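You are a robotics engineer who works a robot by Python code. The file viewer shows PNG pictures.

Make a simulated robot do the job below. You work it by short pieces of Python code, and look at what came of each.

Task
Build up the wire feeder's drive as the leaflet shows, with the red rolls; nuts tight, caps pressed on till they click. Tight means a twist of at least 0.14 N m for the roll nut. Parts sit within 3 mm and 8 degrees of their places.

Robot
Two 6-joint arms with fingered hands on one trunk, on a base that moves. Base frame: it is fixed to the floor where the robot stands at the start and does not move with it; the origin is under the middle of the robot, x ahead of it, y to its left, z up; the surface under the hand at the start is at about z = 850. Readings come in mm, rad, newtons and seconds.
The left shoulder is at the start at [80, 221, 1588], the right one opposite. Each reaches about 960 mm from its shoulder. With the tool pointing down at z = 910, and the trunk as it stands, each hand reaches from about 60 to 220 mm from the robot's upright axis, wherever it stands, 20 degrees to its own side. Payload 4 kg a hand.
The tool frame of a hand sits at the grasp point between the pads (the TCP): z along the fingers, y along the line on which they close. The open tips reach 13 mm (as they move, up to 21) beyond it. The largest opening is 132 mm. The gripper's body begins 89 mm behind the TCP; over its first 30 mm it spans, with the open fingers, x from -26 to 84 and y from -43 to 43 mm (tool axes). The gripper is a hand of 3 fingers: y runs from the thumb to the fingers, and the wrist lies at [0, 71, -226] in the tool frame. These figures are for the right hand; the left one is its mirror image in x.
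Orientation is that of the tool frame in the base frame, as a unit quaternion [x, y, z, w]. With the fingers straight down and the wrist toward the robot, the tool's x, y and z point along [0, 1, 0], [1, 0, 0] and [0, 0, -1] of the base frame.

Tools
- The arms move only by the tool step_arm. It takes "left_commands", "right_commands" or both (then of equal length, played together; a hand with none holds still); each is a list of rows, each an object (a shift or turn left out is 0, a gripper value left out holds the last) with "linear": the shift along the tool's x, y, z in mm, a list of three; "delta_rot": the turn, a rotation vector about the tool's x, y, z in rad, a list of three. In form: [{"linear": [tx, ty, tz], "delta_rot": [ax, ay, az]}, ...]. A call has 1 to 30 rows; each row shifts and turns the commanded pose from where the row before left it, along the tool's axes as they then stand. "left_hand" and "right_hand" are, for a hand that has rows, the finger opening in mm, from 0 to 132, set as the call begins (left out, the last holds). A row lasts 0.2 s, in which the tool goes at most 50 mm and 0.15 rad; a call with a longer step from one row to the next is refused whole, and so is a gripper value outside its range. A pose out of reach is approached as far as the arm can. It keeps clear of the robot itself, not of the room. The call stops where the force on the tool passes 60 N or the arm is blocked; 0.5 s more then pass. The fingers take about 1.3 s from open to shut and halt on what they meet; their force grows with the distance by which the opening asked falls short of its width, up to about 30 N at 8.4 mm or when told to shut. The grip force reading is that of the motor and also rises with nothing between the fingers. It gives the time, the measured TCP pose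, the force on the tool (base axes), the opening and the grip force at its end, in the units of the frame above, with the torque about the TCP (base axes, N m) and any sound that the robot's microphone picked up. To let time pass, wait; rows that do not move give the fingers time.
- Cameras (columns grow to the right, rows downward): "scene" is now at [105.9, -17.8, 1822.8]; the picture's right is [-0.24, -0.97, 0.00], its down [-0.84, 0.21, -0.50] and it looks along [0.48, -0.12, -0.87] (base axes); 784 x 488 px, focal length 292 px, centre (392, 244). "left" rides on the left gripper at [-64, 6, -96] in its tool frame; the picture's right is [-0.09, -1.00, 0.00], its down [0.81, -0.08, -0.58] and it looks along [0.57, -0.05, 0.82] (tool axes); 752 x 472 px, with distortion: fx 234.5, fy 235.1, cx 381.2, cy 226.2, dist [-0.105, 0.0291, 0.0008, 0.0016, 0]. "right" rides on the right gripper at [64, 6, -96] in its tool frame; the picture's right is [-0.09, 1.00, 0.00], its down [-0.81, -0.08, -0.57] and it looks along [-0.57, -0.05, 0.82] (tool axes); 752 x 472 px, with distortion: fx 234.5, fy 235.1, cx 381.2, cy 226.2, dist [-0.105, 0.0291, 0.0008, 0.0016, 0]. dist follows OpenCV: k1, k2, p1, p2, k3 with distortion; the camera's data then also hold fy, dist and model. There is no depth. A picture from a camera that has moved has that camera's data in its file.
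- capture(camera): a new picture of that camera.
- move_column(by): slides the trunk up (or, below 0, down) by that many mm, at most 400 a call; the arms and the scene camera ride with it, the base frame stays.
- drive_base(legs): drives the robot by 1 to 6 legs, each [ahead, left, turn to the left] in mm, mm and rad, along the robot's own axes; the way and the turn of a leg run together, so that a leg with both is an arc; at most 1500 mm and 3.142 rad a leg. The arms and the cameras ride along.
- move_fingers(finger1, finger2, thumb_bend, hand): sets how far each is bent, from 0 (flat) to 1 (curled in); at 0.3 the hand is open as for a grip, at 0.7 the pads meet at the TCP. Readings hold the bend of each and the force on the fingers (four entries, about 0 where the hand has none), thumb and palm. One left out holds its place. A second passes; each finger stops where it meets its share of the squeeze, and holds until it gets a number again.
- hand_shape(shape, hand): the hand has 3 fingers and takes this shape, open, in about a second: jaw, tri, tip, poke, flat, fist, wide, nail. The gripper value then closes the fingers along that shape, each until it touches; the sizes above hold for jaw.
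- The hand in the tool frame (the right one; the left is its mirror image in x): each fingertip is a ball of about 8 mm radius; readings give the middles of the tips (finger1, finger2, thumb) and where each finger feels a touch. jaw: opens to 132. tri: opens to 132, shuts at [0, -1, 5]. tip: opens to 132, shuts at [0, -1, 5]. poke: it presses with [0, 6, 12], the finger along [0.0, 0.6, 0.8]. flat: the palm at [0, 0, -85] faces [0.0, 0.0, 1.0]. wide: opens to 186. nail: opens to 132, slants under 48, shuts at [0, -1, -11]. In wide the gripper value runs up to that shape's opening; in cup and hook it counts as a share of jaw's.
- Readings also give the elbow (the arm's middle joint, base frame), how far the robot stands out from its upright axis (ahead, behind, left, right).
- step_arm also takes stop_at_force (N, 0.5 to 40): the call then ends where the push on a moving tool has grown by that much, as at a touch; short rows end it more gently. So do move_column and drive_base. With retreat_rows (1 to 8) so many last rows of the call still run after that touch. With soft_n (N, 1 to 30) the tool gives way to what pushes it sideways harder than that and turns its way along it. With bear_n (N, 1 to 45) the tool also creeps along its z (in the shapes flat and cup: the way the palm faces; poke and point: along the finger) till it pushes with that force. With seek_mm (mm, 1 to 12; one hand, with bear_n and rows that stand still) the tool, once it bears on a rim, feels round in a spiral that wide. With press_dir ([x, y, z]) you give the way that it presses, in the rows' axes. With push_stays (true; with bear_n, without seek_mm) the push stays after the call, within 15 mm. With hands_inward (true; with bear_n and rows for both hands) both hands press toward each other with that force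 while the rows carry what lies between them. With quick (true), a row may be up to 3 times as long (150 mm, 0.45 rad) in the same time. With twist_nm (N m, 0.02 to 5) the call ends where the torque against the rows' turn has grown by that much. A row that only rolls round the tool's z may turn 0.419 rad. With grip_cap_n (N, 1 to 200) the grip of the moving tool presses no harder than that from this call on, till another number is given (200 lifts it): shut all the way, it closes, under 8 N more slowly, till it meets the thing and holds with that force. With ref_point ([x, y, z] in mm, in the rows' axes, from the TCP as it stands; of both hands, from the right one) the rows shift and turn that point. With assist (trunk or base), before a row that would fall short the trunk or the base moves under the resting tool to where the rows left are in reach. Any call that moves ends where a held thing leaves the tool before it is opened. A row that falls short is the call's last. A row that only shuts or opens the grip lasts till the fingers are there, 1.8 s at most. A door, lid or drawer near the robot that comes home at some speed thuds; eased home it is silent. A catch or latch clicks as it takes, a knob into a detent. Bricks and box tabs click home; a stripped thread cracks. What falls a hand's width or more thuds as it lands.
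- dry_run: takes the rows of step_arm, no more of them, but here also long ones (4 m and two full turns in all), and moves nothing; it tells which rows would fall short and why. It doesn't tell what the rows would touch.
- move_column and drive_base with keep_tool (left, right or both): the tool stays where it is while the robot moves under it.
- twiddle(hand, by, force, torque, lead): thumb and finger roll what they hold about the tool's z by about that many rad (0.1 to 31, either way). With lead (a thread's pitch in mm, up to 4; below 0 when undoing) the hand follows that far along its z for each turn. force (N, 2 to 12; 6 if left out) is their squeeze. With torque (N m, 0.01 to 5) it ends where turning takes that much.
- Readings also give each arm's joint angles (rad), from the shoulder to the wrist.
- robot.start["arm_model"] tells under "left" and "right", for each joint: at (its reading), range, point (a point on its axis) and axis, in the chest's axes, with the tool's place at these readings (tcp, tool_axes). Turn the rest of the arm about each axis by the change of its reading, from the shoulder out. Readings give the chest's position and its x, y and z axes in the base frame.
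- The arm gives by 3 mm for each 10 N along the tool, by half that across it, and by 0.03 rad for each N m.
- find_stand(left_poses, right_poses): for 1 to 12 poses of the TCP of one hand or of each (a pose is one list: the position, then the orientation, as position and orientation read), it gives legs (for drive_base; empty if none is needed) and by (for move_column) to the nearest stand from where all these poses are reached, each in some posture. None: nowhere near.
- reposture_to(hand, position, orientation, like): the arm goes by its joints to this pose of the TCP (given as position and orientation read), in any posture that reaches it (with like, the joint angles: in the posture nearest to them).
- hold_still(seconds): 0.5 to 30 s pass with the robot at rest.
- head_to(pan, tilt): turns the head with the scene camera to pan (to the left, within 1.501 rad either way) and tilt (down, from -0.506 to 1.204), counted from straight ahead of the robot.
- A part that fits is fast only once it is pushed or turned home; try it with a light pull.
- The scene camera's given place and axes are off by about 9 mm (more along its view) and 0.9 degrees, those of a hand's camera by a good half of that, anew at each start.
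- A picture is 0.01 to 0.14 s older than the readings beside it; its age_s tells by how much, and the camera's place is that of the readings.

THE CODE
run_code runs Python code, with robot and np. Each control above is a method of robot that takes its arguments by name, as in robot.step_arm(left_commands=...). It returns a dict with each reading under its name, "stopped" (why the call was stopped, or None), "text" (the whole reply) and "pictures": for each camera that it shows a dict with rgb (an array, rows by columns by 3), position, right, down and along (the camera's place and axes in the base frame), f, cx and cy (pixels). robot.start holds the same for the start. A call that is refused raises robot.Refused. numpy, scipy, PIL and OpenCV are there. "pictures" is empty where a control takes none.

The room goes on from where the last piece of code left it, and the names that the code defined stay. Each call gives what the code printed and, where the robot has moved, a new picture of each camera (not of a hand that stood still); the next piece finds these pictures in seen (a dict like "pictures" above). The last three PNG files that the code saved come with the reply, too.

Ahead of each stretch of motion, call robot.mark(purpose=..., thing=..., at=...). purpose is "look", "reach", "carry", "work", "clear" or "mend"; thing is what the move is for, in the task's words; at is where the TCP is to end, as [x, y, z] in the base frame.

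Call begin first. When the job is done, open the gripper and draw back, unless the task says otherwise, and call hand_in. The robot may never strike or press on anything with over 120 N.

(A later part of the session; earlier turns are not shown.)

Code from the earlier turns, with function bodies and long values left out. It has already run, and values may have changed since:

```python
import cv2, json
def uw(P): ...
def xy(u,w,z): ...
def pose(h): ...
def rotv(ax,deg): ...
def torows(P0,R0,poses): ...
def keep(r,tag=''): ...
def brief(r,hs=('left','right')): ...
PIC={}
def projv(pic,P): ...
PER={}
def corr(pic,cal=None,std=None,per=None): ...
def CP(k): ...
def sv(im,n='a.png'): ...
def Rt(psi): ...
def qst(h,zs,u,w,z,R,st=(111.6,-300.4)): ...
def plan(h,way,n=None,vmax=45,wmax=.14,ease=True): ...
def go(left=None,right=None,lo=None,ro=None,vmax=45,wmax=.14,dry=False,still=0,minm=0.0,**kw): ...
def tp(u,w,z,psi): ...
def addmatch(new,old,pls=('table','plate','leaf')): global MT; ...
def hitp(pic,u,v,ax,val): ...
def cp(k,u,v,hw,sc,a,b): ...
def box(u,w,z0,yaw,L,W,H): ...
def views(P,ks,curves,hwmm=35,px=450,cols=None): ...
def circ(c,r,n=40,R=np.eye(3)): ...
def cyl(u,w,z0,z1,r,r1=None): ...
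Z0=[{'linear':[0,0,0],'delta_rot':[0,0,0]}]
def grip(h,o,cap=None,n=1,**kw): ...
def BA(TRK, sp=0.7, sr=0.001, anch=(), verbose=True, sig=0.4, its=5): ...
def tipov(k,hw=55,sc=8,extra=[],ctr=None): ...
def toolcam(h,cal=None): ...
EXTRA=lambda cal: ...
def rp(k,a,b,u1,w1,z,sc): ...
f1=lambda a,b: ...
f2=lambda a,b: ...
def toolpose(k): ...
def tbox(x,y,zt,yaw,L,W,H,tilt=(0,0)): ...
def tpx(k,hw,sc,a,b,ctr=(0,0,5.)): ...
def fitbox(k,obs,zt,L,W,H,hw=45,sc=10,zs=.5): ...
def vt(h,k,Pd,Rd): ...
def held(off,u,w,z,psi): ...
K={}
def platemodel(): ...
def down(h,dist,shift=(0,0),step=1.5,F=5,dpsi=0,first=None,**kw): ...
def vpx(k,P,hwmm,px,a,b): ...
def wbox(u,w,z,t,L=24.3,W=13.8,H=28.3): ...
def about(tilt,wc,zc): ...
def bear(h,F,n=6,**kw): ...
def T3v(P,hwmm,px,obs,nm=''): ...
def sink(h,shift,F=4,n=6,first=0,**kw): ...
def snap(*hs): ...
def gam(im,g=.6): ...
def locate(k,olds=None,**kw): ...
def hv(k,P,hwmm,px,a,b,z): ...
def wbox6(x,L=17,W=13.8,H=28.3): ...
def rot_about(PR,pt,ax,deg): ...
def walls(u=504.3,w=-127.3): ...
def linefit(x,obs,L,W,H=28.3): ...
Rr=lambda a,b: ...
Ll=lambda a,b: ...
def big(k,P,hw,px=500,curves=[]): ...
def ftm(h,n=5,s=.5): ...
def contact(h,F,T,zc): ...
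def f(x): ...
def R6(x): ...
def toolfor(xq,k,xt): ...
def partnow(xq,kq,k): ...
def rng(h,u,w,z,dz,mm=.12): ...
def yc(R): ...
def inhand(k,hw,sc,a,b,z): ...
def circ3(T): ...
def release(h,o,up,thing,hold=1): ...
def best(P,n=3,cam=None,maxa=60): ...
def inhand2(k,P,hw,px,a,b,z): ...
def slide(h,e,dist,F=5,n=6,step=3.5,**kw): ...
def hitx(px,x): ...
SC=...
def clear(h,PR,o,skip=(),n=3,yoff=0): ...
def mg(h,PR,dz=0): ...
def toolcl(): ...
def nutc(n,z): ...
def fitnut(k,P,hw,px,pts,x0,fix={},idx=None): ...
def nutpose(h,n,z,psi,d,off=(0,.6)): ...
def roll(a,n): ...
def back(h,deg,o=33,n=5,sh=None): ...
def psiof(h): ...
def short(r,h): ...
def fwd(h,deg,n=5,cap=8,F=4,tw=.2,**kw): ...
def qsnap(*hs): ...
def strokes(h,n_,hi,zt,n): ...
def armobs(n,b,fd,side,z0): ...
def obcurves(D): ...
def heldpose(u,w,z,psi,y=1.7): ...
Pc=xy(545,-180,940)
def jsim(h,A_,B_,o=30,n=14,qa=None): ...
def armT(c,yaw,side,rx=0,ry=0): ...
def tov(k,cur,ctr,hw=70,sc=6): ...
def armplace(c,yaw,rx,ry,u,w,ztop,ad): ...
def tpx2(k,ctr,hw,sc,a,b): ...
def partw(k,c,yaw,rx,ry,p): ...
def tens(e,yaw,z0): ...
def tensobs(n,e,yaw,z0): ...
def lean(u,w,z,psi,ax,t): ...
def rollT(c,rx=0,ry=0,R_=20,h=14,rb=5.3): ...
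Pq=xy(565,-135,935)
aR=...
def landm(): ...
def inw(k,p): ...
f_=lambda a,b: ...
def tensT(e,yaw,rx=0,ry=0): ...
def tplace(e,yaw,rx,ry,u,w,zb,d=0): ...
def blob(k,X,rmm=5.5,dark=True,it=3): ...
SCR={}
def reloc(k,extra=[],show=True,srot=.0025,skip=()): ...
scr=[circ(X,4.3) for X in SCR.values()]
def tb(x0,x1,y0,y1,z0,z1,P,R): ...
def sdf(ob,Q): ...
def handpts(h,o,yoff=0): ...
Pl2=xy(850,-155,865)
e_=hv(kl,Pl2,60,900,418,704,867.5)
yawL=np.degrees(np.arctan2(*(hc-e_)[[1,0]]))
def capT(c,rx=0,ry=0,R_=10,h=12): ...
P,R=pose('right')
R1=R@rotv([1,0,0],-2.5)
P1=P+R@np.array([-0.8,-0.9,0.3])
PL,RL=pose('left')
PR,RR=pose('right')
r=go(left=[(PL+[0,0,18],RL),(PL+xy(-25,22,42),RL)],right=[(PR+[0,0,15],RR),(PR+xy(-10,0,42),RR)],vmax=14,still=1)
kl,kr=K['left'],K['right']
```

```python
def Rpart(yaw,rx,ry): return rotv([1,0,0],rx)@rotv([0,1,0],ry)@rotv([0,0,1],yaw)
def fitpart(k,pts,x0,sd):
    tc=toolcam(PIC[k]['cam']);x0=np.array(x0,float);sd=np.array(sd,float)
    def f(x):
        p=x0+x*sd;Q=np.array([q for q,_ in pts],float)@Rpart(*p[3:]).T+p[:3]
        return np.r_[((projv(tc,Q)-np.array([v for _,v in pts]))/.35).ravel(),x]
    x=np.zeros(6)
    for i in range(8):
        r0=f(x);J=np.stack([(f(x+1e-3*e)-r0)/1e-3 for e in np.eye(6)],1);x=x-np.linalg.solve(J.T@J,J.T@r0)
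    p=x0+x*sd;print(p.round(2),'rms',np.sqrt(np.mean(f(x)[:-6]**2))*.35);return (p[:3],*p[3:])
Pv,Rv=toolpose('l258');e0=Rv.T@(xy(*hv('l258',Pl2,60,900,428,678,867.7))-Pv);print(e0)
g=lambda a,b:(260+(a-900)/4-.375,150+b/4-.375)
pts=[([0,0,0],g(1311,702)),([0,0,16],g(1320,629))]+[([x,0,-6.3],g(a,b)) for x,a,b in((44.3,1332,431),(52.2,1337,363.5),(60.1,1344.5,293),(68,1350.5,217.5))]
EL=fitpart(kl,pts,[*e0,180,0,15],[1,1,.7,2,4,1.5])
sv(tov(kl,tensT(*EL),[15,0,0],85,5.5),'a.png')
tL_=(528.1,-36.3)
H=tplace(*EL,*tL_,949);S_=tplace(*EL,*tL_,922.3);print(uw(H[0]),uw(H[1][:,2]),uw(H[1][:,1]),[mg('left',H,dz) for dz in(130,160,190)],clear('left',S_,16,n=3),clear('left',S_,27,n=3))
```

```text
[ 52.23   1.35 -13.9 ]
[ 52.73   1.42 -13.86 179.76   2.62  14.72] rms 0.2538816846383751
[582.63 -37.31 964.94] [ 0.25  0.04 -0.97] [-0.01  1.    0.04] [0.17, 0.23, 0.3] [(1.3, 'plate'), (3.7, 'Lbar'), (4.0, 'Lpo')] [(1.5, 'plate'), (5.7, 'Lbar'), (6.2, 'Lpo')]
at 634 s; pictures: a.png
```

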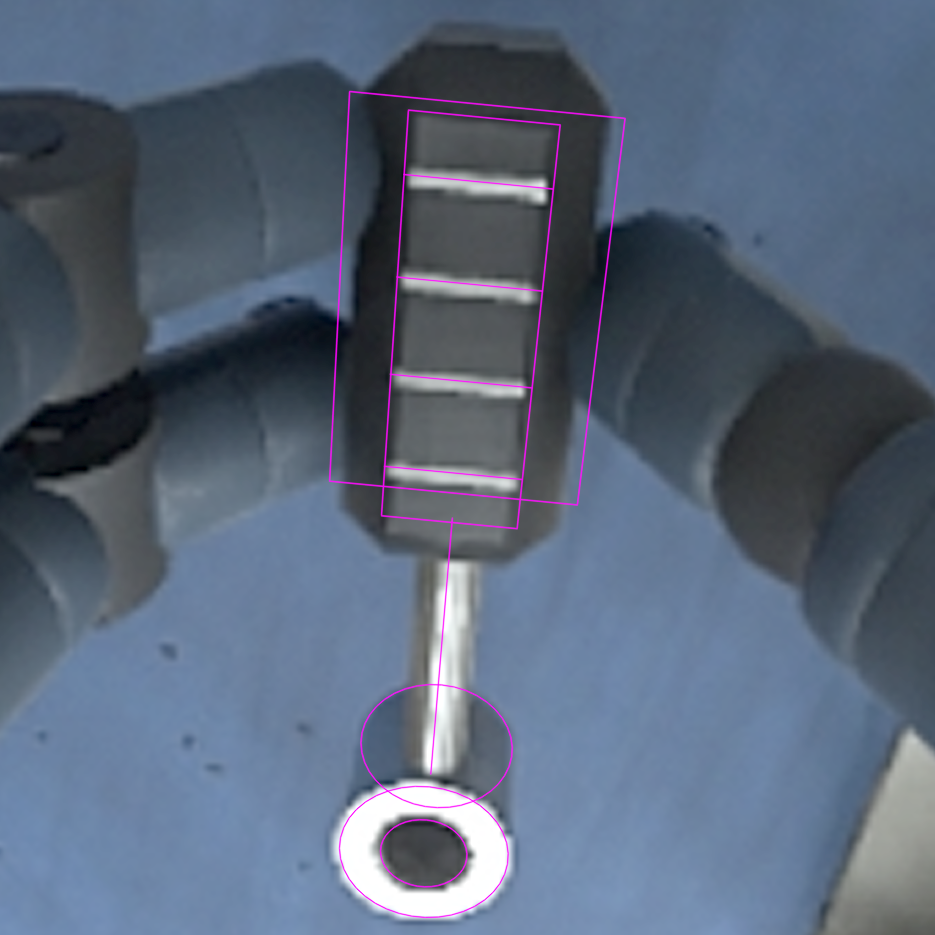

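```python
print([clear('left',(pose('left')[0]+[0,0,d],pose('left')[1]),17,n=1) for d in(0,50,100,140,170)],[clear('right',(pose('right')[0]+[0,0,d],pose('right')[1]),11,n=1) for d in(0,80,170)])
r=keep(robot.move_column(by=170));brief(r)
WR=tp(600,-345,1010,250)
go(left=[(H[0]+xy(110,-20,60),H[1]),(H[0]+xy(15,0,22),H[1]),(H[0]+[0,0,9],H[1]),H],right=[tp(700,-560,1050,205),WR],dry=True)
Pp=xy(528,-36.3,933)
sv(np.hstack([big(k_,Pp,22,450,cyl(528.1,-36.3,922.3,943.5,3.6)) for k_ in('l242','l245','r237','r235')]),'a.png')
```

```text
[[(19.3, 'leaflet')], [(19.3, 'leaflet')], [(17.3, 'card')], [(21.8, 'card')], [(30.8, 'card')]] [[(15.8, 'card')], [(33.9, 'card')], [(64.9, 'card')]]
stopped: None | t 636.5 | chest [77.6, -158.8, 1414.8]
left [ 849.5   60.9 1078.3] uw [ 841.88 -128.82 1078.3 ] psi 115.0 tilt 14.9 F [0.5, -0.6, -0.8] T [0.02, 0.0, -0.04] open 16.6 grip 22.3
right [ 916.6 -477.6 1076.3] uw [ 788.01 -668.8  1076.3 ] psi -169.8 tilt 2.8 F [0.4, 0.3, 1.0] T [-0.02, -0.02, 0.03] open 10.3 grip 13.8
left n 11 margins [0.58 0.49 0.42 0.36 0.3  0.25 0.24 0.23 0.22 0.24 0.26] q7 1.77
right n 11 margins [0.28 0.36 0.43 0.42 0.36 0.31 0.26 0.22 0.19 0.16 0.15] q7 2.19
every row is in reach
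left fingertips at the last pose, as now bent (base frame): [[585.0, 111.0, 966.0], [563.0, 106.0, 959.0], [580.0, 79.0, 963.0]]
right fingertips at the last pose, as now bent (base frame): [[671.0, -216.0, 1004.0], [647.0, -216.0, 1004.0], [662.0, -191.0, 1006.0]]
at 637 s; pictures: scene, right, left, a.png
```

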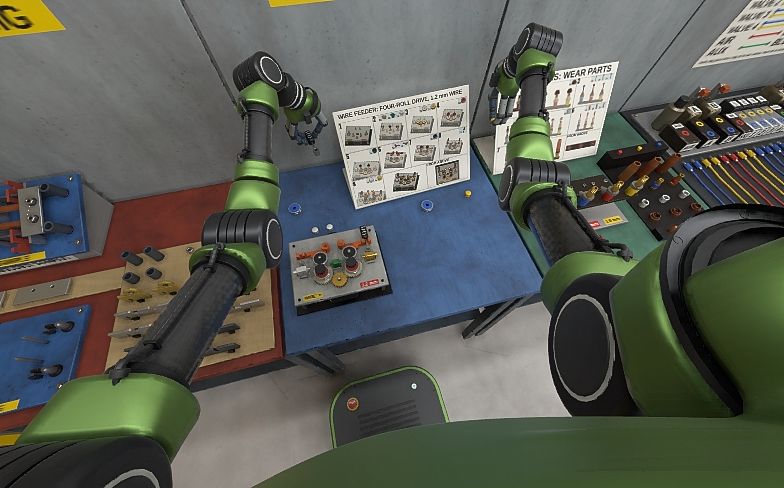

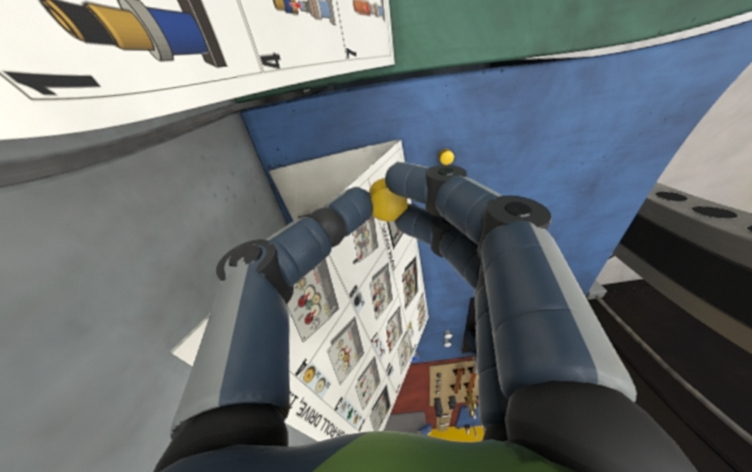

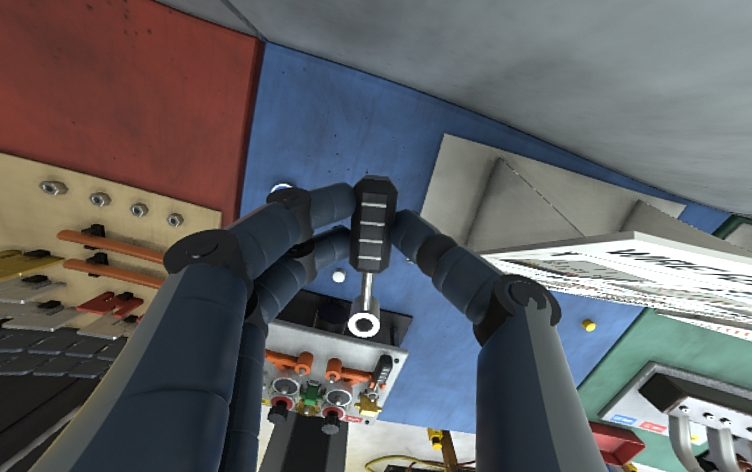

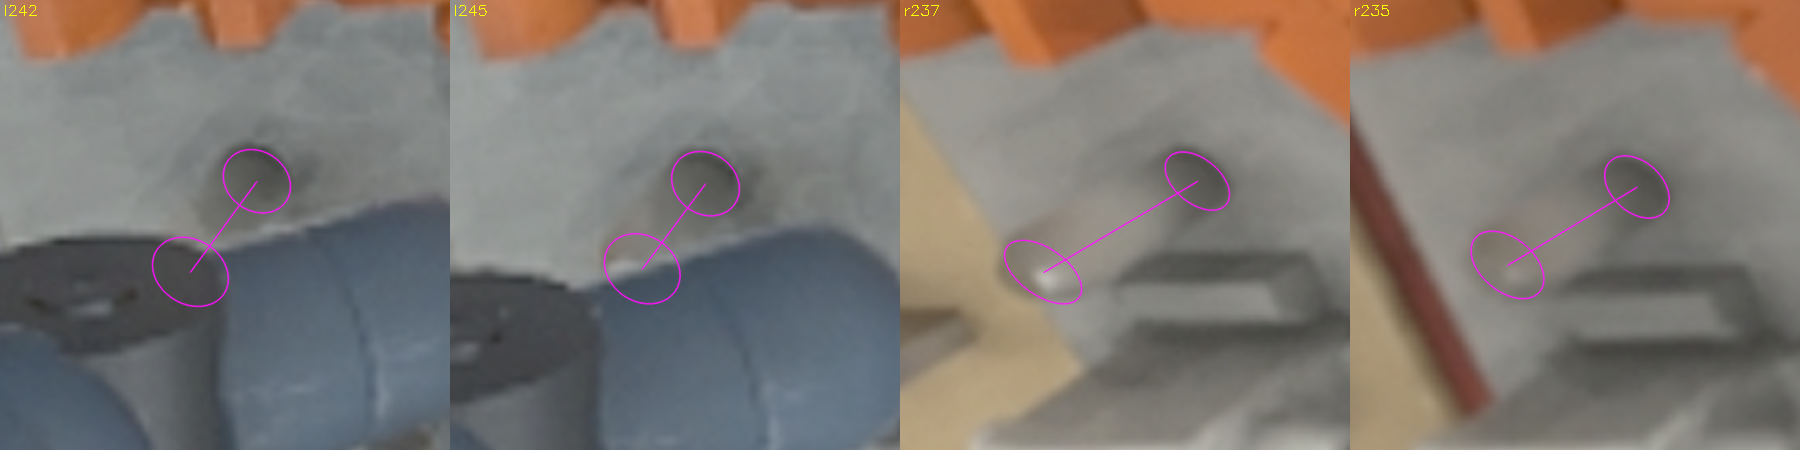

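```python
tL_=(528.4,-36.1);H=tplace(*EL,*tL_,949.5)
Rc=lambda psi:Rt(psi)@rotv([1,0,0],-2.5)
r=go(left=[(H[0]+xy(110,-20,60),H[1]),(H[0]+xy(15,0,22),H[1]),(H[0]+[0,0,9],H[1]),H],right=[(xy(700,-560,1040),Rc(205)),(xy(590,-345,1000),Rc(250))],vmax=34,wmax=.1,still=1)
snap('left','right');k=K['left'];kr=K['right'];reloc(k,skip=('bl',))
sv(tov(k,tensT(*EL),[15,0,0],85,5.5),'a.png')
white=box(504.4,-36.2,922.3,90,25,14,28.3)
cur=landm()+white+[circ(xy(524,-88.2,957),3),circ(xy(524,-88.2,947.5),20),circ(xy(483.7,-88.2,970),14)]+scr
sv(big(k,xy(540,-75,940),100,1300,cur),'b.png');print(partw(k,*EL,[0,0,16]),partw(k,*EL,[26,0,5]))
sv(tov(kr,capT([-1.7,2.6,2.7],2.5,0,9.9,11.3),[0,0,5],45,9),'c.png')
```

```text
stopped: None | t 640.8 | chest [77.0, -158.0, 1414.3]
left [576.7  93.4 967. ] uw [583.06 -36.69 967.  ] psi 103.2 tilt 14.7 F [-0.3, -0.3, -0.7] T [0.0, 0.0, -0.01] open 16.6 grip 22.4
right [ 651.  -206.7  999. ] uw [ 589.03 -345.79  999.  ] psi -96.8 tilt 2.6 F [0.3, 0.4, -0.1] T [-0.01, 0.03, 0.01] open 10.3 grip 14.2
  > left joints allow a turn about the tool's z of: [0.349, -1.222]
  > right joints allow a turn about the tool's z of: [0.873, -0.175]
l260 n 118 med 0.15 corr [1.97 1.41 1.56] sd [0.2  0.24 0.19] | tool [582.5  -36.32 969.17] psi 90.3 z-axis [14.29  2.39]
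r260 n 45 med 0.07 corr [0.49 0.11 0.18] sd [0.32 0.35 0.36] | tool [ 588.22 -346.38 1000.49] psi 250.5 z-axis [-0.7  -2.58]
l260 ['fl', 'fr'] res px [-0.05 -0.42 -0.02  0.41] corr [-0.17  1.9  -0.19] tool [580.5  -35.61 967.43] psi 90.1
[525.89 -34.38 951.76] [551.95 -34.46 962.63]
at 641 s; pictures: scene, right, left, a.png, b.png, c.png
```

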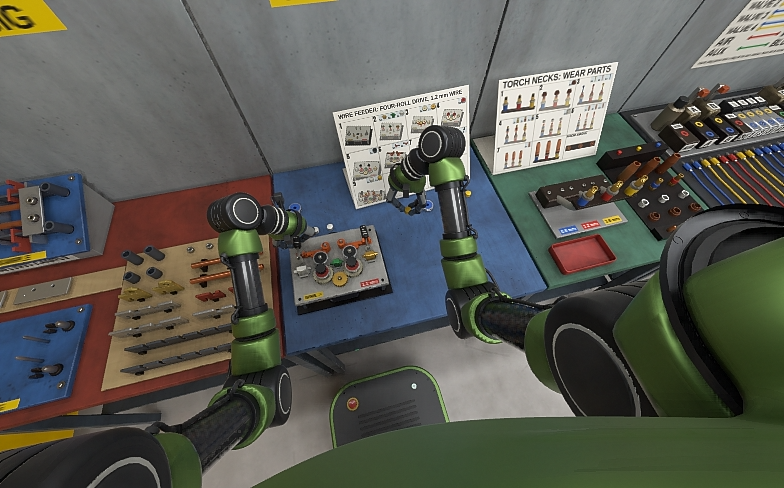

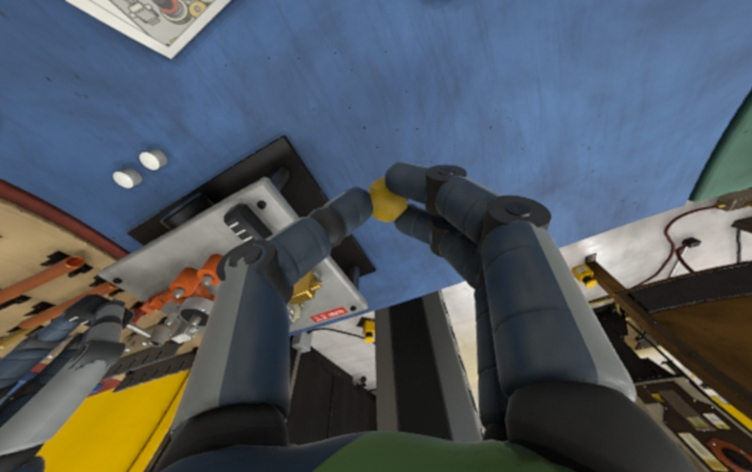

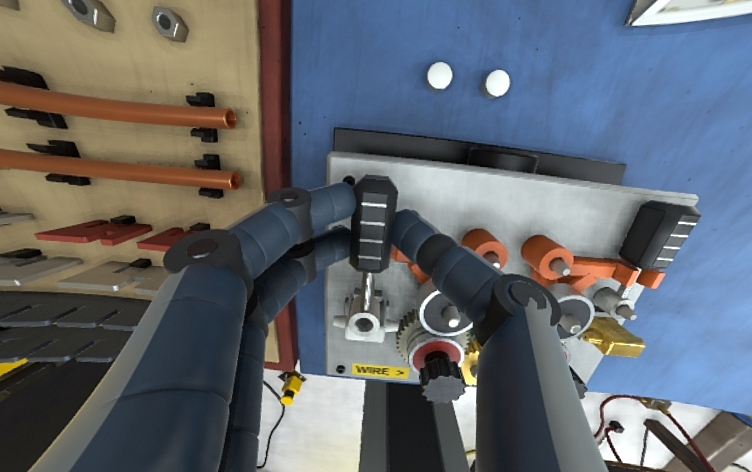

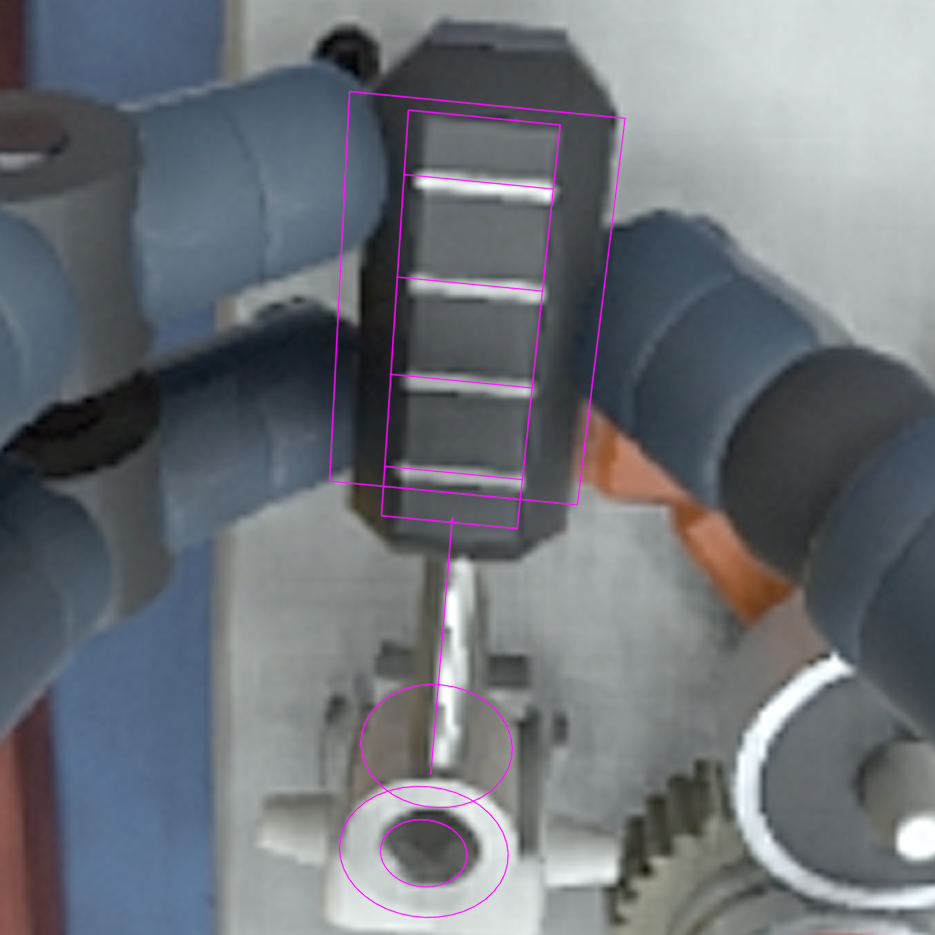

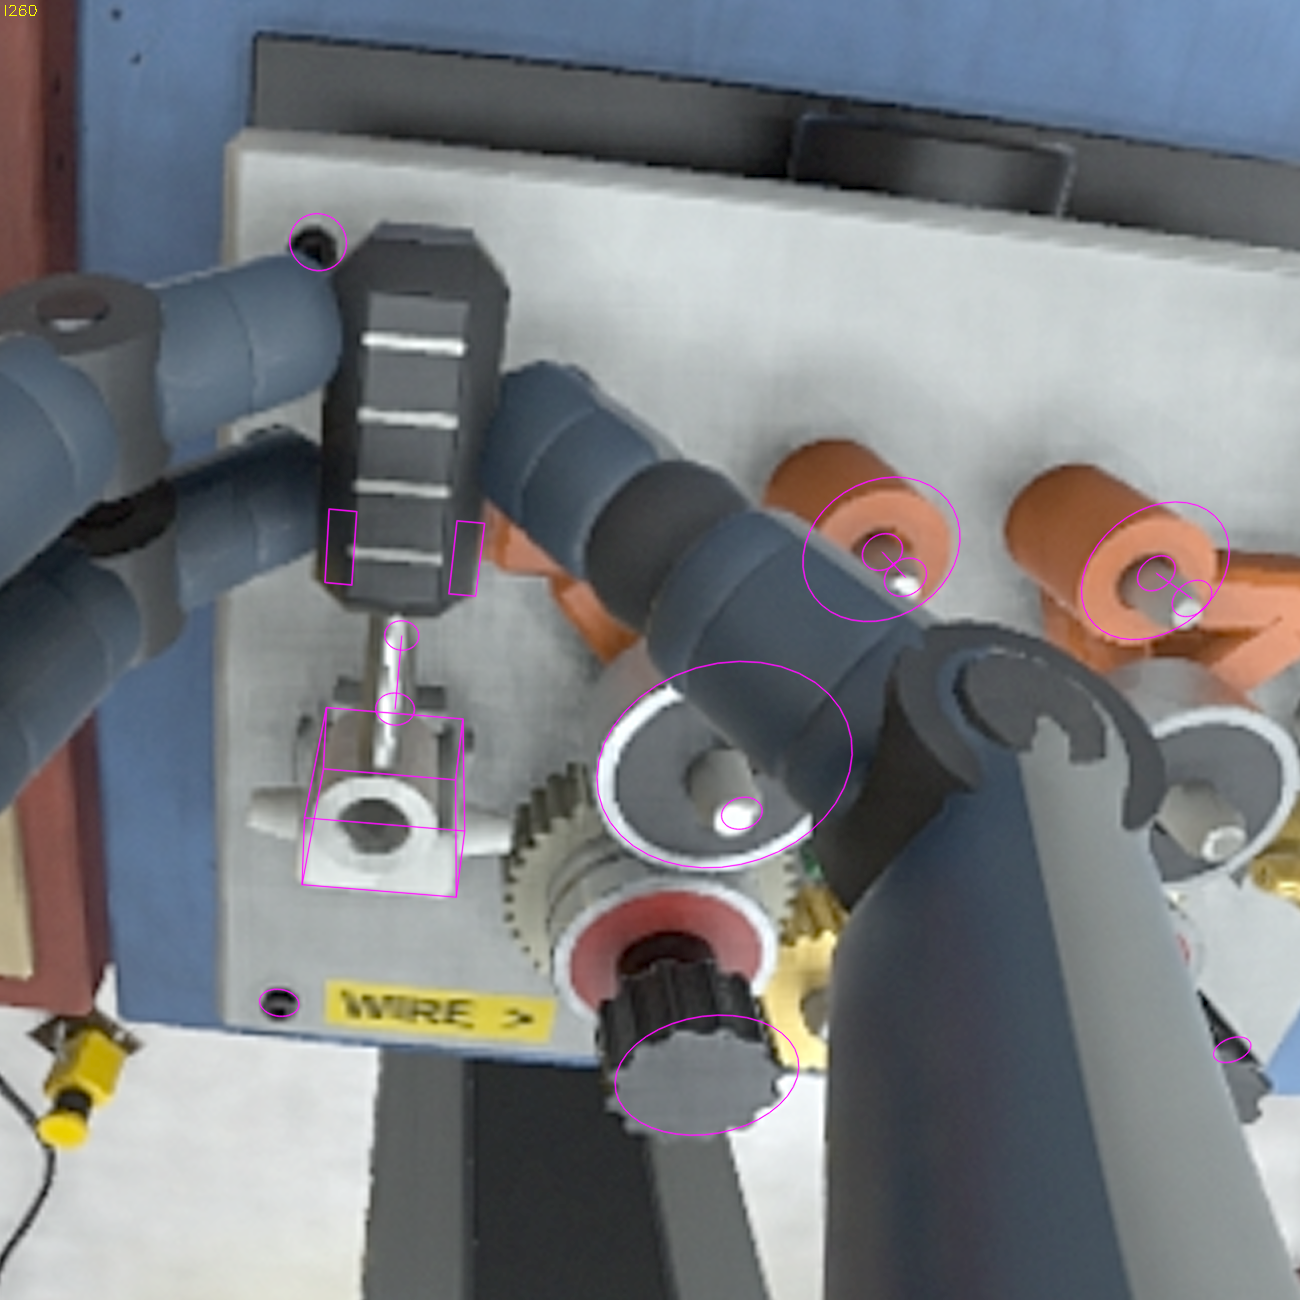

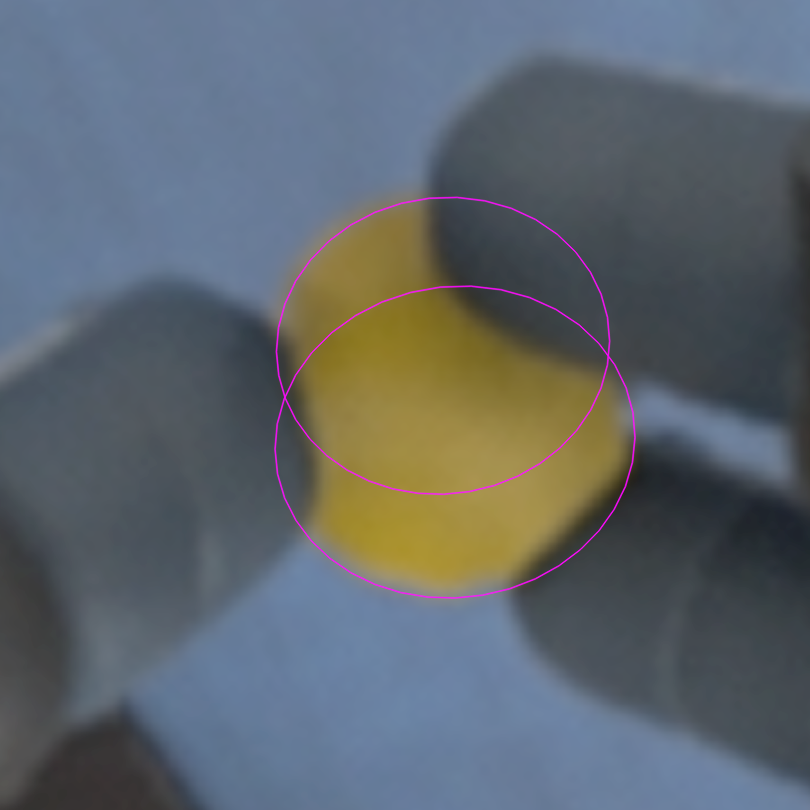

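```python
P1_=xy(545,-160,945);P2_=xy(545,-95,945);P3_=xy(545,-125,945);P4_=xy(545,-130,945);P5_=xy(540,-75,940)
OB={}
def ob(nm,k,P,hw,px,a,b): OB[(nm,k)]=vpx(k,P,hw,px,a,b)
for k_,P_,hw,px,d_ in[('r235',P1_,70,1100,dict(pR=(459,425),pL=(85,428))),('r237',P1_,70,1100,dict(pR=(452,428),pL=(75,434),aR=(609,738))),('r238',P4_,100,1100,dict(pR=(649,459),pL=(391,464),aR=(752,680))),
  ('l242',P2_,70,1100,dict(pL=(646,423),pR=(1031,412))),('l243',P2_,70,1100,dict(pL=(642,425),pR=(1026,417))),('l244',P2_,70,1100,dict(pL=(647,435),pR=(1041,428),aL=(507,746))),
  ('l245',P3_,100,1100,dict(pL=(451,466),pR=(714,461),aL=(361,685),aR=(782,673))),('r229',Pq,75,1100,dict(pR=(699,555),aR=(914,747))),('r224',Pc,60,900,dict(pR=(621,655),aR=(582,341))),
  ('l260',P5_,100,1300,dict(pL=(903,583),pR=(1187,610),aL=(738,816),aR=(1223,843),bl=(313,248)))]:
    for nm,(a,b) in d_.items():ob(nm,k_,P_,hw,px,a,b)
KS=sorted({k_ for _,k_ in OB})
for k_ in KS:
    for nm,X in SCR.items():
        if (nm,k_) in OB or (k_,nm) in(('l260','fr'),):continue
        p=CP(k_);d=X-p['position']
        if d@p['along']/np.linalg.norm(d)<.45:continue
        o=blob(k_,X)
        if o and np.linalg.norm(o[2]-X)<3 and 45<o[1]<85:OB[(nm,k_)]=o[0]
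LM=dict(SCR,pR=xy(561.5,-150,951.5),pL=xy(561.5,-105.4,951.5),aR=xy(*aR),aL=xy(524,-88.2,957));NM=list(LM)
LM0={n:v.copy() for n,v in LM.items()};PER0={k_:PER[k_].copy() for k_ in KS};pr=np.r_[[1.0]*3,[.002]*3]
def fB(x):
    X={n:LM0[n]+x[3*i:3*i+3] for i,n in enumerate(NM)};o=3*len(NM);C={k_:corr(PIC[k_],per=PER0[k_]+x[o+6*i:o+6*i+6]*pr) for i,k_ in enumerate(KS)}
    return np.r_[np.concatenate([(projv(C[k_],X[n])[0]-uv)/.4 for (n,k_),uv in OB.items()]),x[:12]/.4,x[12:o]/2,x[o:]]
x=np.zeros(3*len(NM)+6*len(KS))
for i in range(4):
    r0=fB(x);J=np.stack([(fB(x+1e-3*e)-r0)/1e-3 for e in np.eye(len(x))],1);x=x-np.linalg.solve(J.T@J,J.T@r0)
res=fB(x)[:2*len(OB)].reshape(-1,2)*.4
print('rms',np.sqrt((res**2).mean()),[(key,r_.round(1)) for key,r_ in zip(OB,res) if np.linalg.norm(r_)>.7])
for i,n in enumerate(NM):LM[n]=LM0[n]+x[3*i:3*i+3];print(n,uw(LM[n]))
for i,k_ in enumerate(KS):PER[k_]=PER0[k_]+x[3*len(NM)+6*i:3*len(NM)+6*i+6]*pr
for n in SCR:SCR[n]=LM[n]
k='l260';g=lambda a,b:tpx2(k,[15,0,0],85,5.5,a,b)
pts=[([0,0,0],g(432,845)),([0,0,16],g(440,742))]+[([x_,0,-6.3],g(a,b)) for x_,a,b in((44.3,462,478),(52.2,469,385),(60.1,477,290),(68,485,187))]
EL=fitpart(k,pts,[*EL[0],*EL[1:]],[1,1,.5,2,3,1])
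print(partw(k,*EL,[0,0,16]),partw(k,*EL,[26,0,5]),partw(k,*EL,[56,0,16]))
sv(np.hstack([big(k_,Pp,22,450,cyl(528.4,-36.1,922.3,943.5,3.9)) for k_ in('l242','l245','r237','r235')]),'a.png')
```

```text
rms 0.2521762659423902 [(('aL', 'l244'), array([ 0.3, -0.8])), (('aL', 'l245'), array([-0.7,  0.6])), (('pR', 'l260'), array([-0.3, -0.7]))]
bl [595.14 -18.05 922.81]
br [ 594.48 -237.48  923.04]
fl [432.22 -16.83 922.31]
fr [ 431.72 -236.96  922.76]
pR [ 561.74 -149.81  951.52]
pL [ 561.77 -105.59  951.46]
aR [ 524.32 -167.89  957.01]
aL [524.55 -88.45 957.33]
[ 52.76   0.62 -13.24 179.83   1.19  13.78] rms 0.2020722110405662
[527.53 -35.19 951.48] [553.42 -35.34 962.75] [583.53 -35.06 952.08]
at 641 s; pictures: a.png
```

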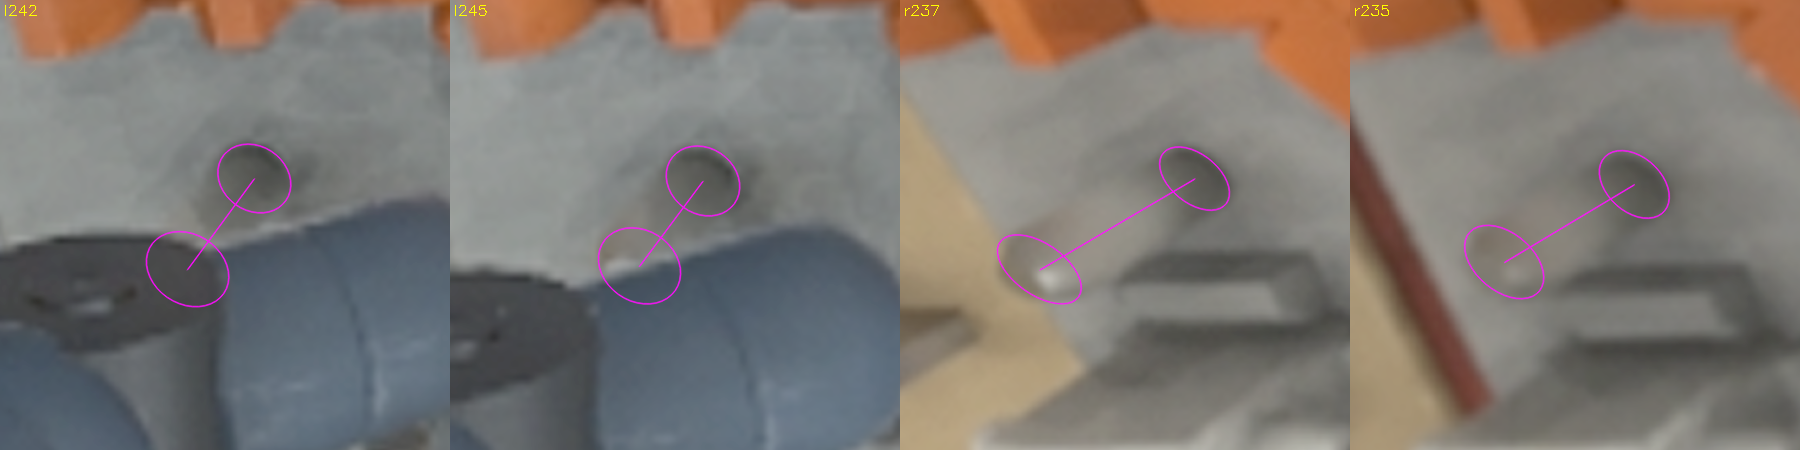

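```python
T=vt('left',k,*tplace(*EL,528.3,-36.2,946.3));print(uw(T[0])-uw(pose('left')[0]))
r=go(left=[T],still=1)
snap('left');k=K['left']
lmk=lambda:[circ(LM[n],2.2) for n in('pL','pR','aL','aR')]+[circ(LM[n],4.3) for n in SCR]
sv(big(k,P5_,100,1300,lmk()),'b.png');print(partw(k,*EL,[0,0,16]))
sv(tov(k,tensT(*EL),[15,0,0],85,5.5),'a.png')
```

```text
[ 0.93 -0.84 -5.75]
stopped: None | t 641.5 | chest [77.1, -157.9, 1414.3]
left [578.9  93.2 960.9] uw [585.16 -37.37 960.9 ] psi 103.1 tilt 14.2 F [0.2, -0.4, -0.2] T [0.0, 0.01, -0.02] open 16.7 grip 21.8
  > left joints allow a turn about the tool's z of: [0.349, -1.222]
l261 n 114 med 0.17 corr [1.07 0.16 0.34] sd [0.19 0.26 0.22] | tool [584.66 -36.52 962.53] psi 90.4 z-axis [13.95  1.53]
[530.36 -36.18 946.54]
at 642 s; pictures: scene, left, b.png, a.png
```

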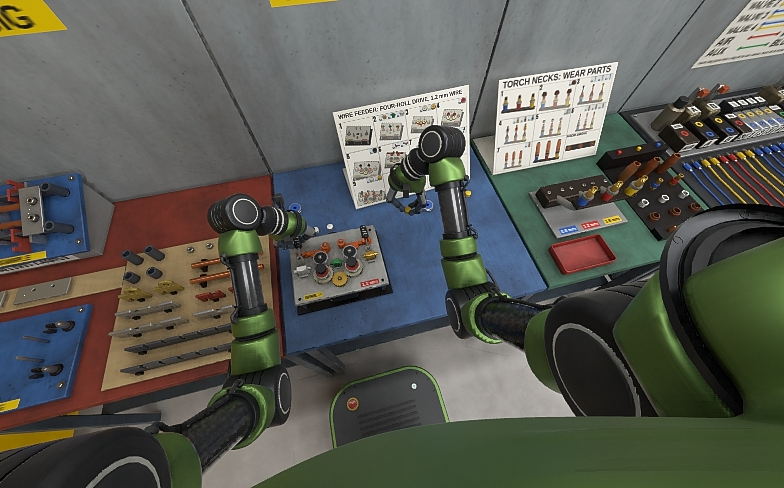

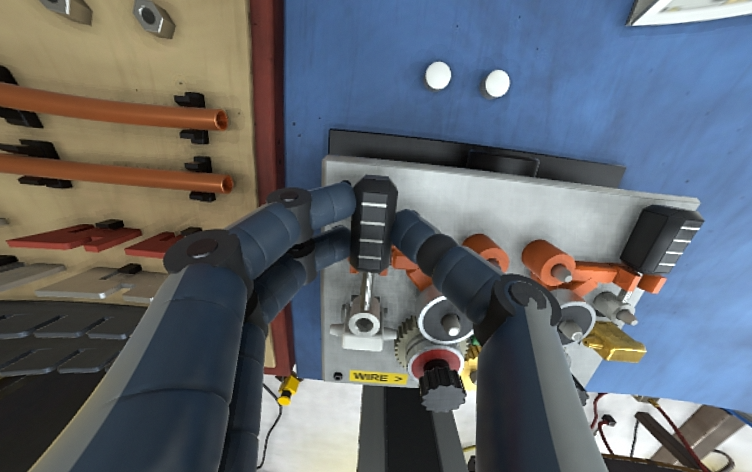

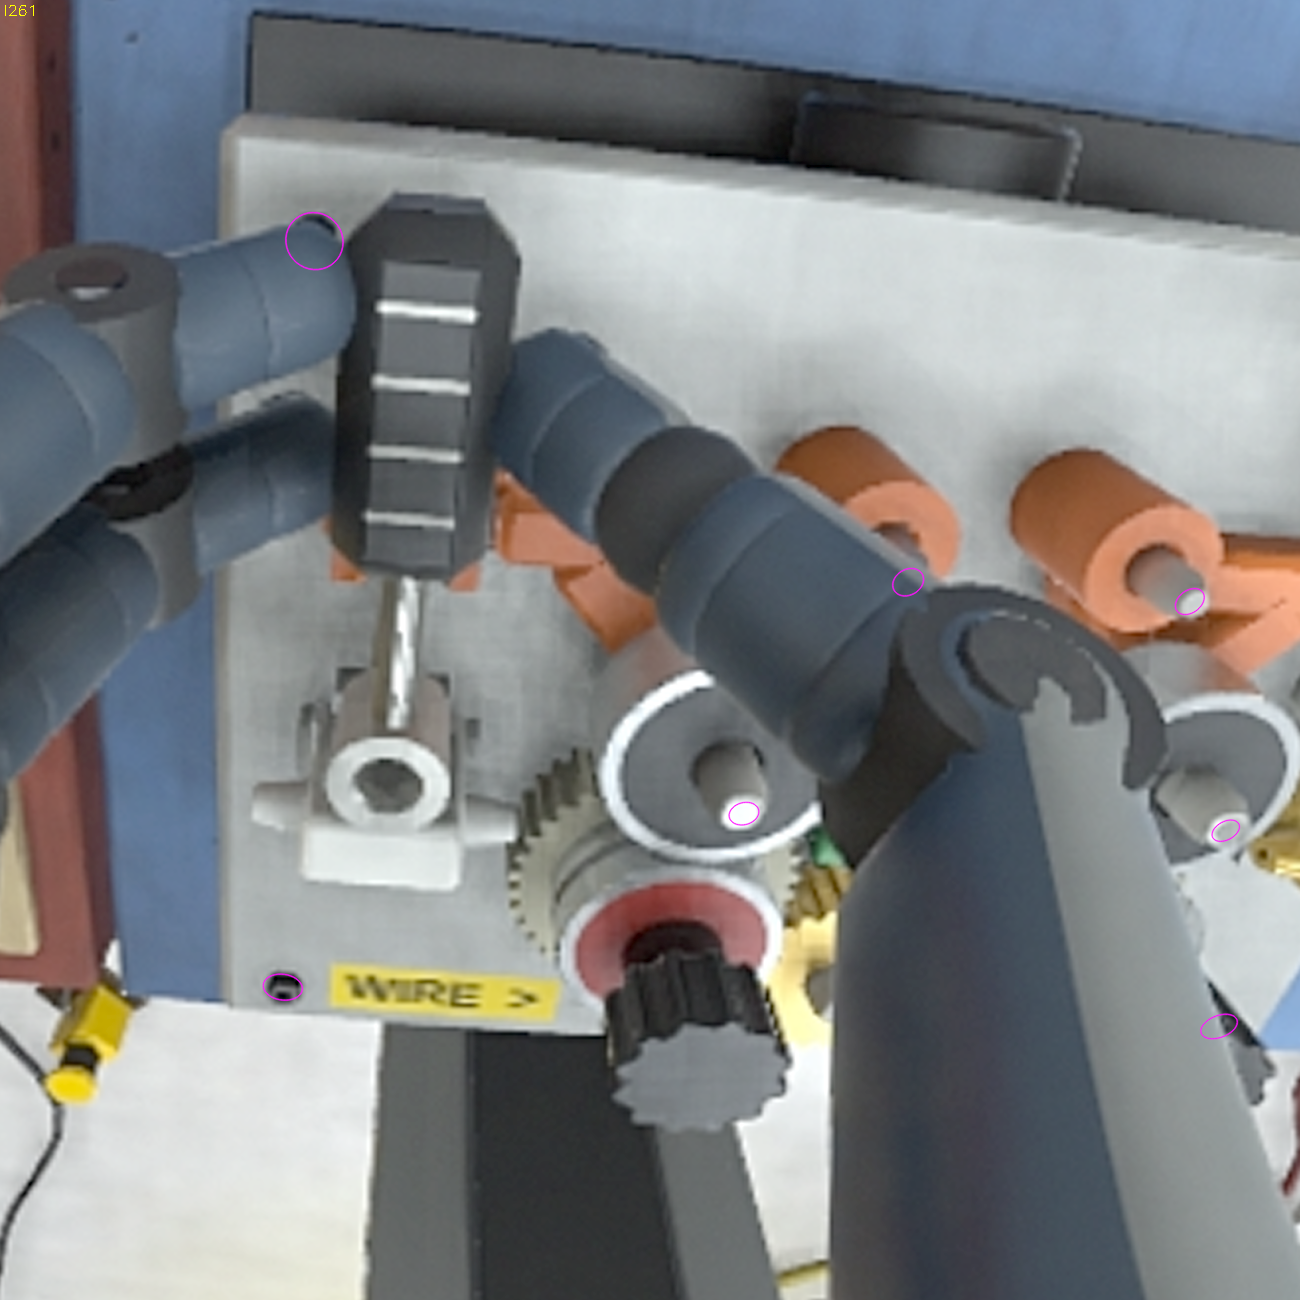

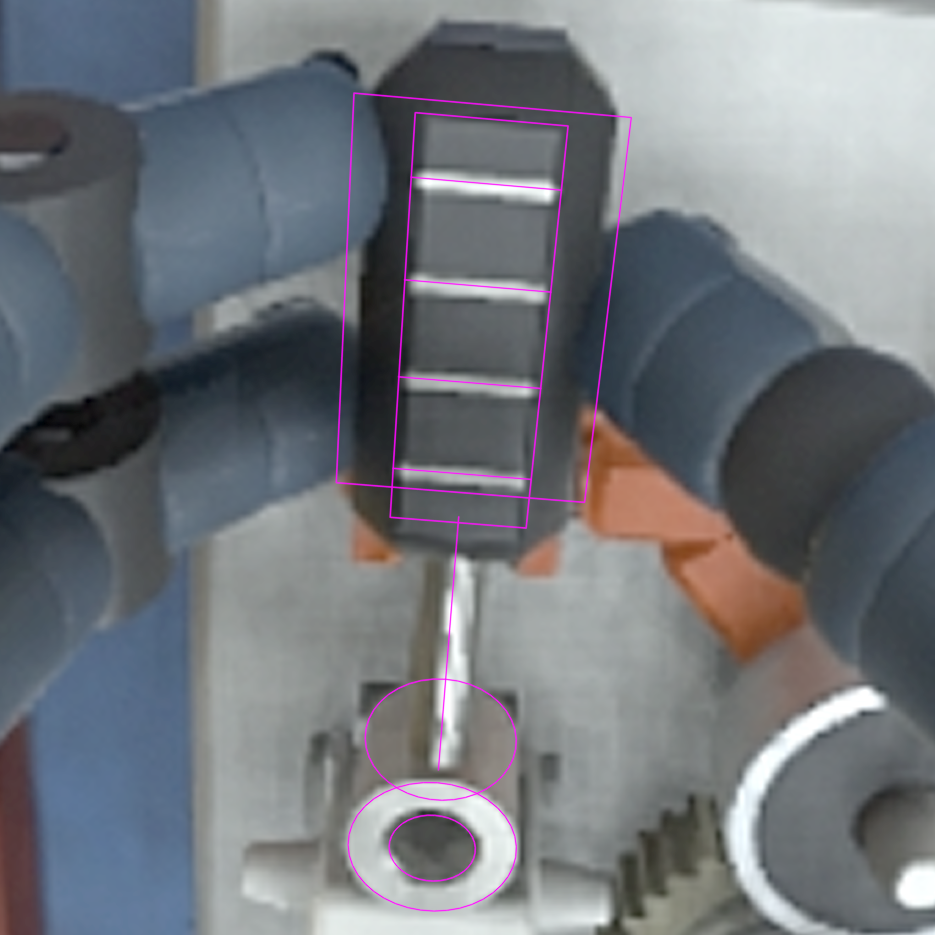

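```python
P,R=pose('left');sh=xy(-1.8,0,0)
ps=[(P+sh,R),(P+sh-[0,0,.3],R)]+[(P+sh-[0,0,1.5*i],R) for i in range(1,17)]
r=keep(robot.step_arm(left_commands=torows(P,R,ps),stop_at_force=3));brief(r,('left',));print(P[2]-pose('left')[0][2])
snap('left');k=K['left'];print(partw(k,*EL,[0,0,16]))
sv(tov(k,tensT(*EL),[15,0,0],85,5.5),'a.png')
```

```text
stopped: stopped in row 9 (left hand): the force on the tool changed by as much as was asked; the commanded pose now lies on the row's line, as far along as the tool got | t 643.9 | chest [77.0, -157.9, 1414.2]
left [577.6  92.4 953.9] uw [583.72 -37.86 953.9 ] psi 103.1 tilt 14.1 F [0.6, 1.2, 1.5] T [0.0, 0.06, -0.02] open 17.1 grip 22.1
  > left joints allow a turn about the tool's z of: [0.349, -1.222]
  > stopped in row 9 (left hand): the force on the tool changed by as much as was asked; the commanded pose now lies on the row's line, as far along as the tool got
7.0
l262 n 128 med 0.16 corr [ 0.5   1.3  -0.06] sd [0.18 0.23 0.19] | tool [583.54 -36.26 955.53] psi 90.2 z-axis [13.95  1.62]
[529.23 -35.71 939.53]
at 644 s; pictures: scene, left, a.png
```

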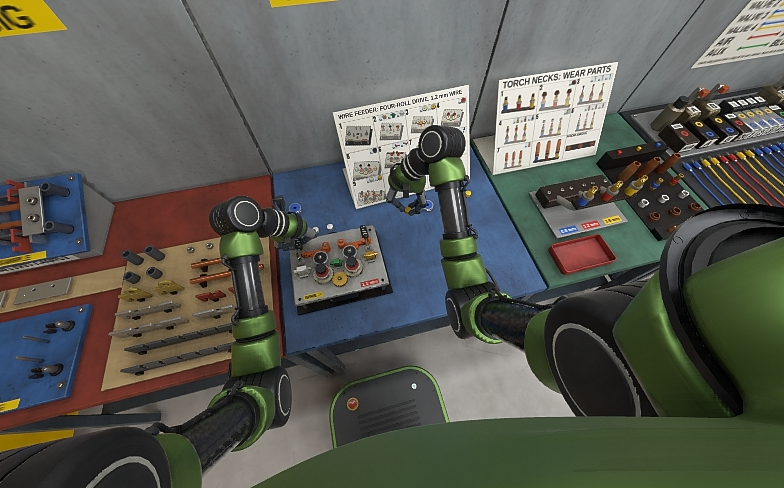

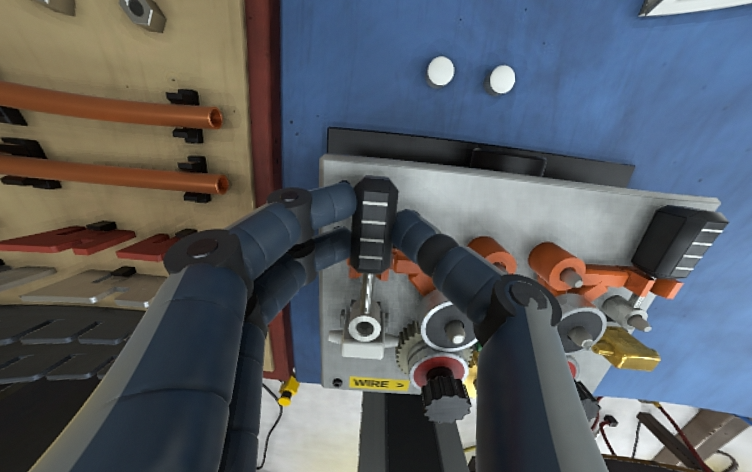

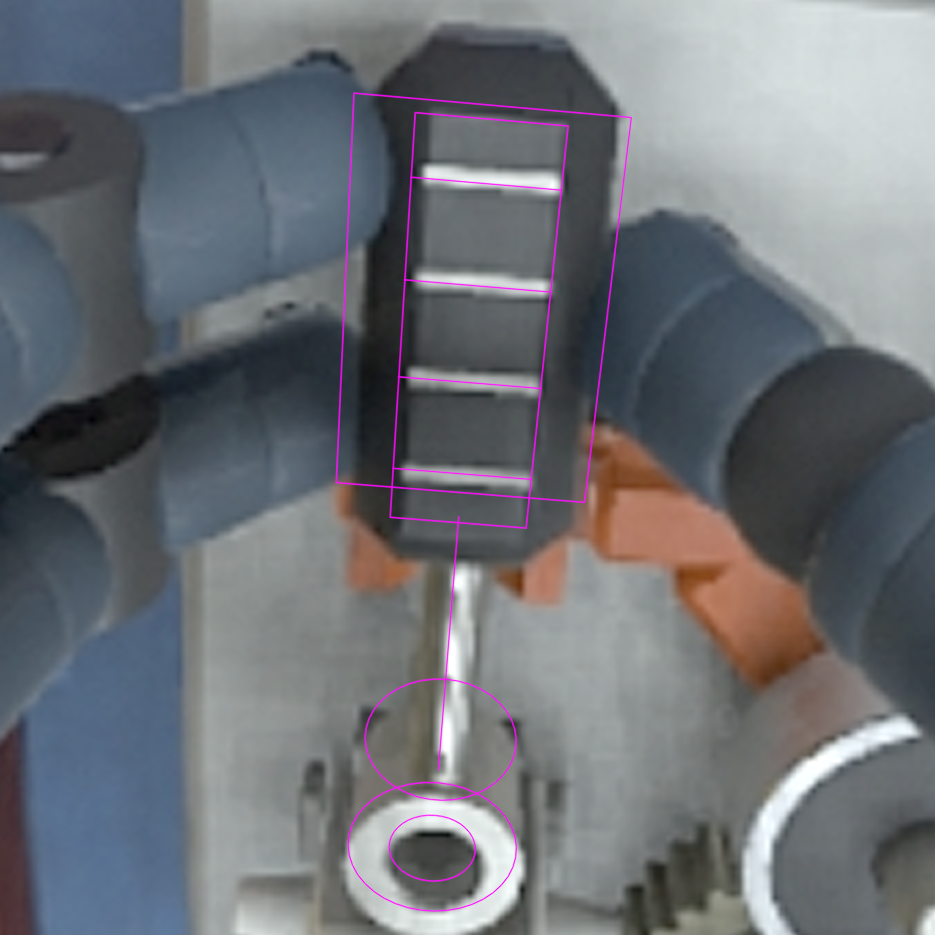

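```python
g=lambda a,b:tpx2(k,[15,0,0],85,5.5,a,b)
pts=[([0,0,0],g(435,866))]+[([x_,0,-6.3],g(a,b)) for x_,a,b in((44.3,466,477),(52.2,474,381),(60.1,482,284),(68,492,180))]
def fitpart2(k,pts,E0,sd,piv=(56.5,0,5)):
    """as fitpart, but the prior holds the grip point fixed"""
    tc=toolcam(PIC[k]['cam']);piv=np.array(piv,float);g0=E0[0]+Rpart(*E0[1:])@piv;x0=np.r_[g0,E0[1:]];sd=np.array(sd,float)
    def f(x):
        p=x0+x*sd;Q=(np.array([q for q,_ in pts],float)-piv)@Rpart(*p[3:]).T+p[:3]
        return np.r_[((projv(tc,Q)-np.array([v for _,v in pts]))/.35).ravel(),x]
    x=np.zeros(6)
    for i in range(8):
        r0=f(x);J=np.stack([(f(x+1e-3*e)-r0)/1e-3 for e in np.eye(6)],1);x=x-np.linalg.solve(J.T@J,J.T@r0)
    p=x0+x*sd;e=p[:3]-Rpart(*p[3:])@piv;print(e.round(2),p[3:].round(2),'moved',(x*sd).round(2),'rms',np.sqrt(np.mean(f(x)[:-6]**2))*.35);return (e,*p[3:])
EL2=fitpart2(k,pts,EL,[.4,.6,.4,2,1.5,5]);print(partw(k,*EL2,[0,0,16]),partw(k,*EL2,[0,0,0]),partw(k,*EL2,[56,0,16]))
F,T_=ftm('left',3,.5);print('F uw',uw(F),'T',T_)
sv(tov(k,tensT(*EL2),[15,0,0],85,5.5),'a.png');sv(big(k,P5_,100,1300,lmk()+cyl(528.4,-36.2,922.3,943.5,4)),'b.png')
```

```text
[ 51.93   0.25 -15.67] [179.82   1.01  16.3 ] moved [ 0.03 -0.34 -0.1  -0.01 -0.18  2.52] rms 0.12387104345377452
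[528.74 -36.09 942.09] [529.36 -36.27 958.08] [584.7  -35.93 939.95]
[[ 0.94  0.83  0.62 -0.03  0.05 -0.01]
 [ 0.56  0.97  0.4   0.01  0.05 -0.07]
 [ 0.31  1.16  0.57  0.05  0.03 -0.09]]
[[[-11.7, 10.7, 3.5], [11.3, 10.0, 3.5], [0.2, -9.9, 3.5]], [[-12.6, 10.3, 4.0], [12.1, 9.9, 4.0], [-0.3, -8.9, 3.2]], [[-12.6, 9.4, 3.7], [12.4, 9.8, 5.3], [0.4, -8.9, 3.3]]]
F uw [0.81 0.83 0.53] T [ 0.01  0.04 -0.06]
at 645 s; pictures: scene, a.png, b.png
```

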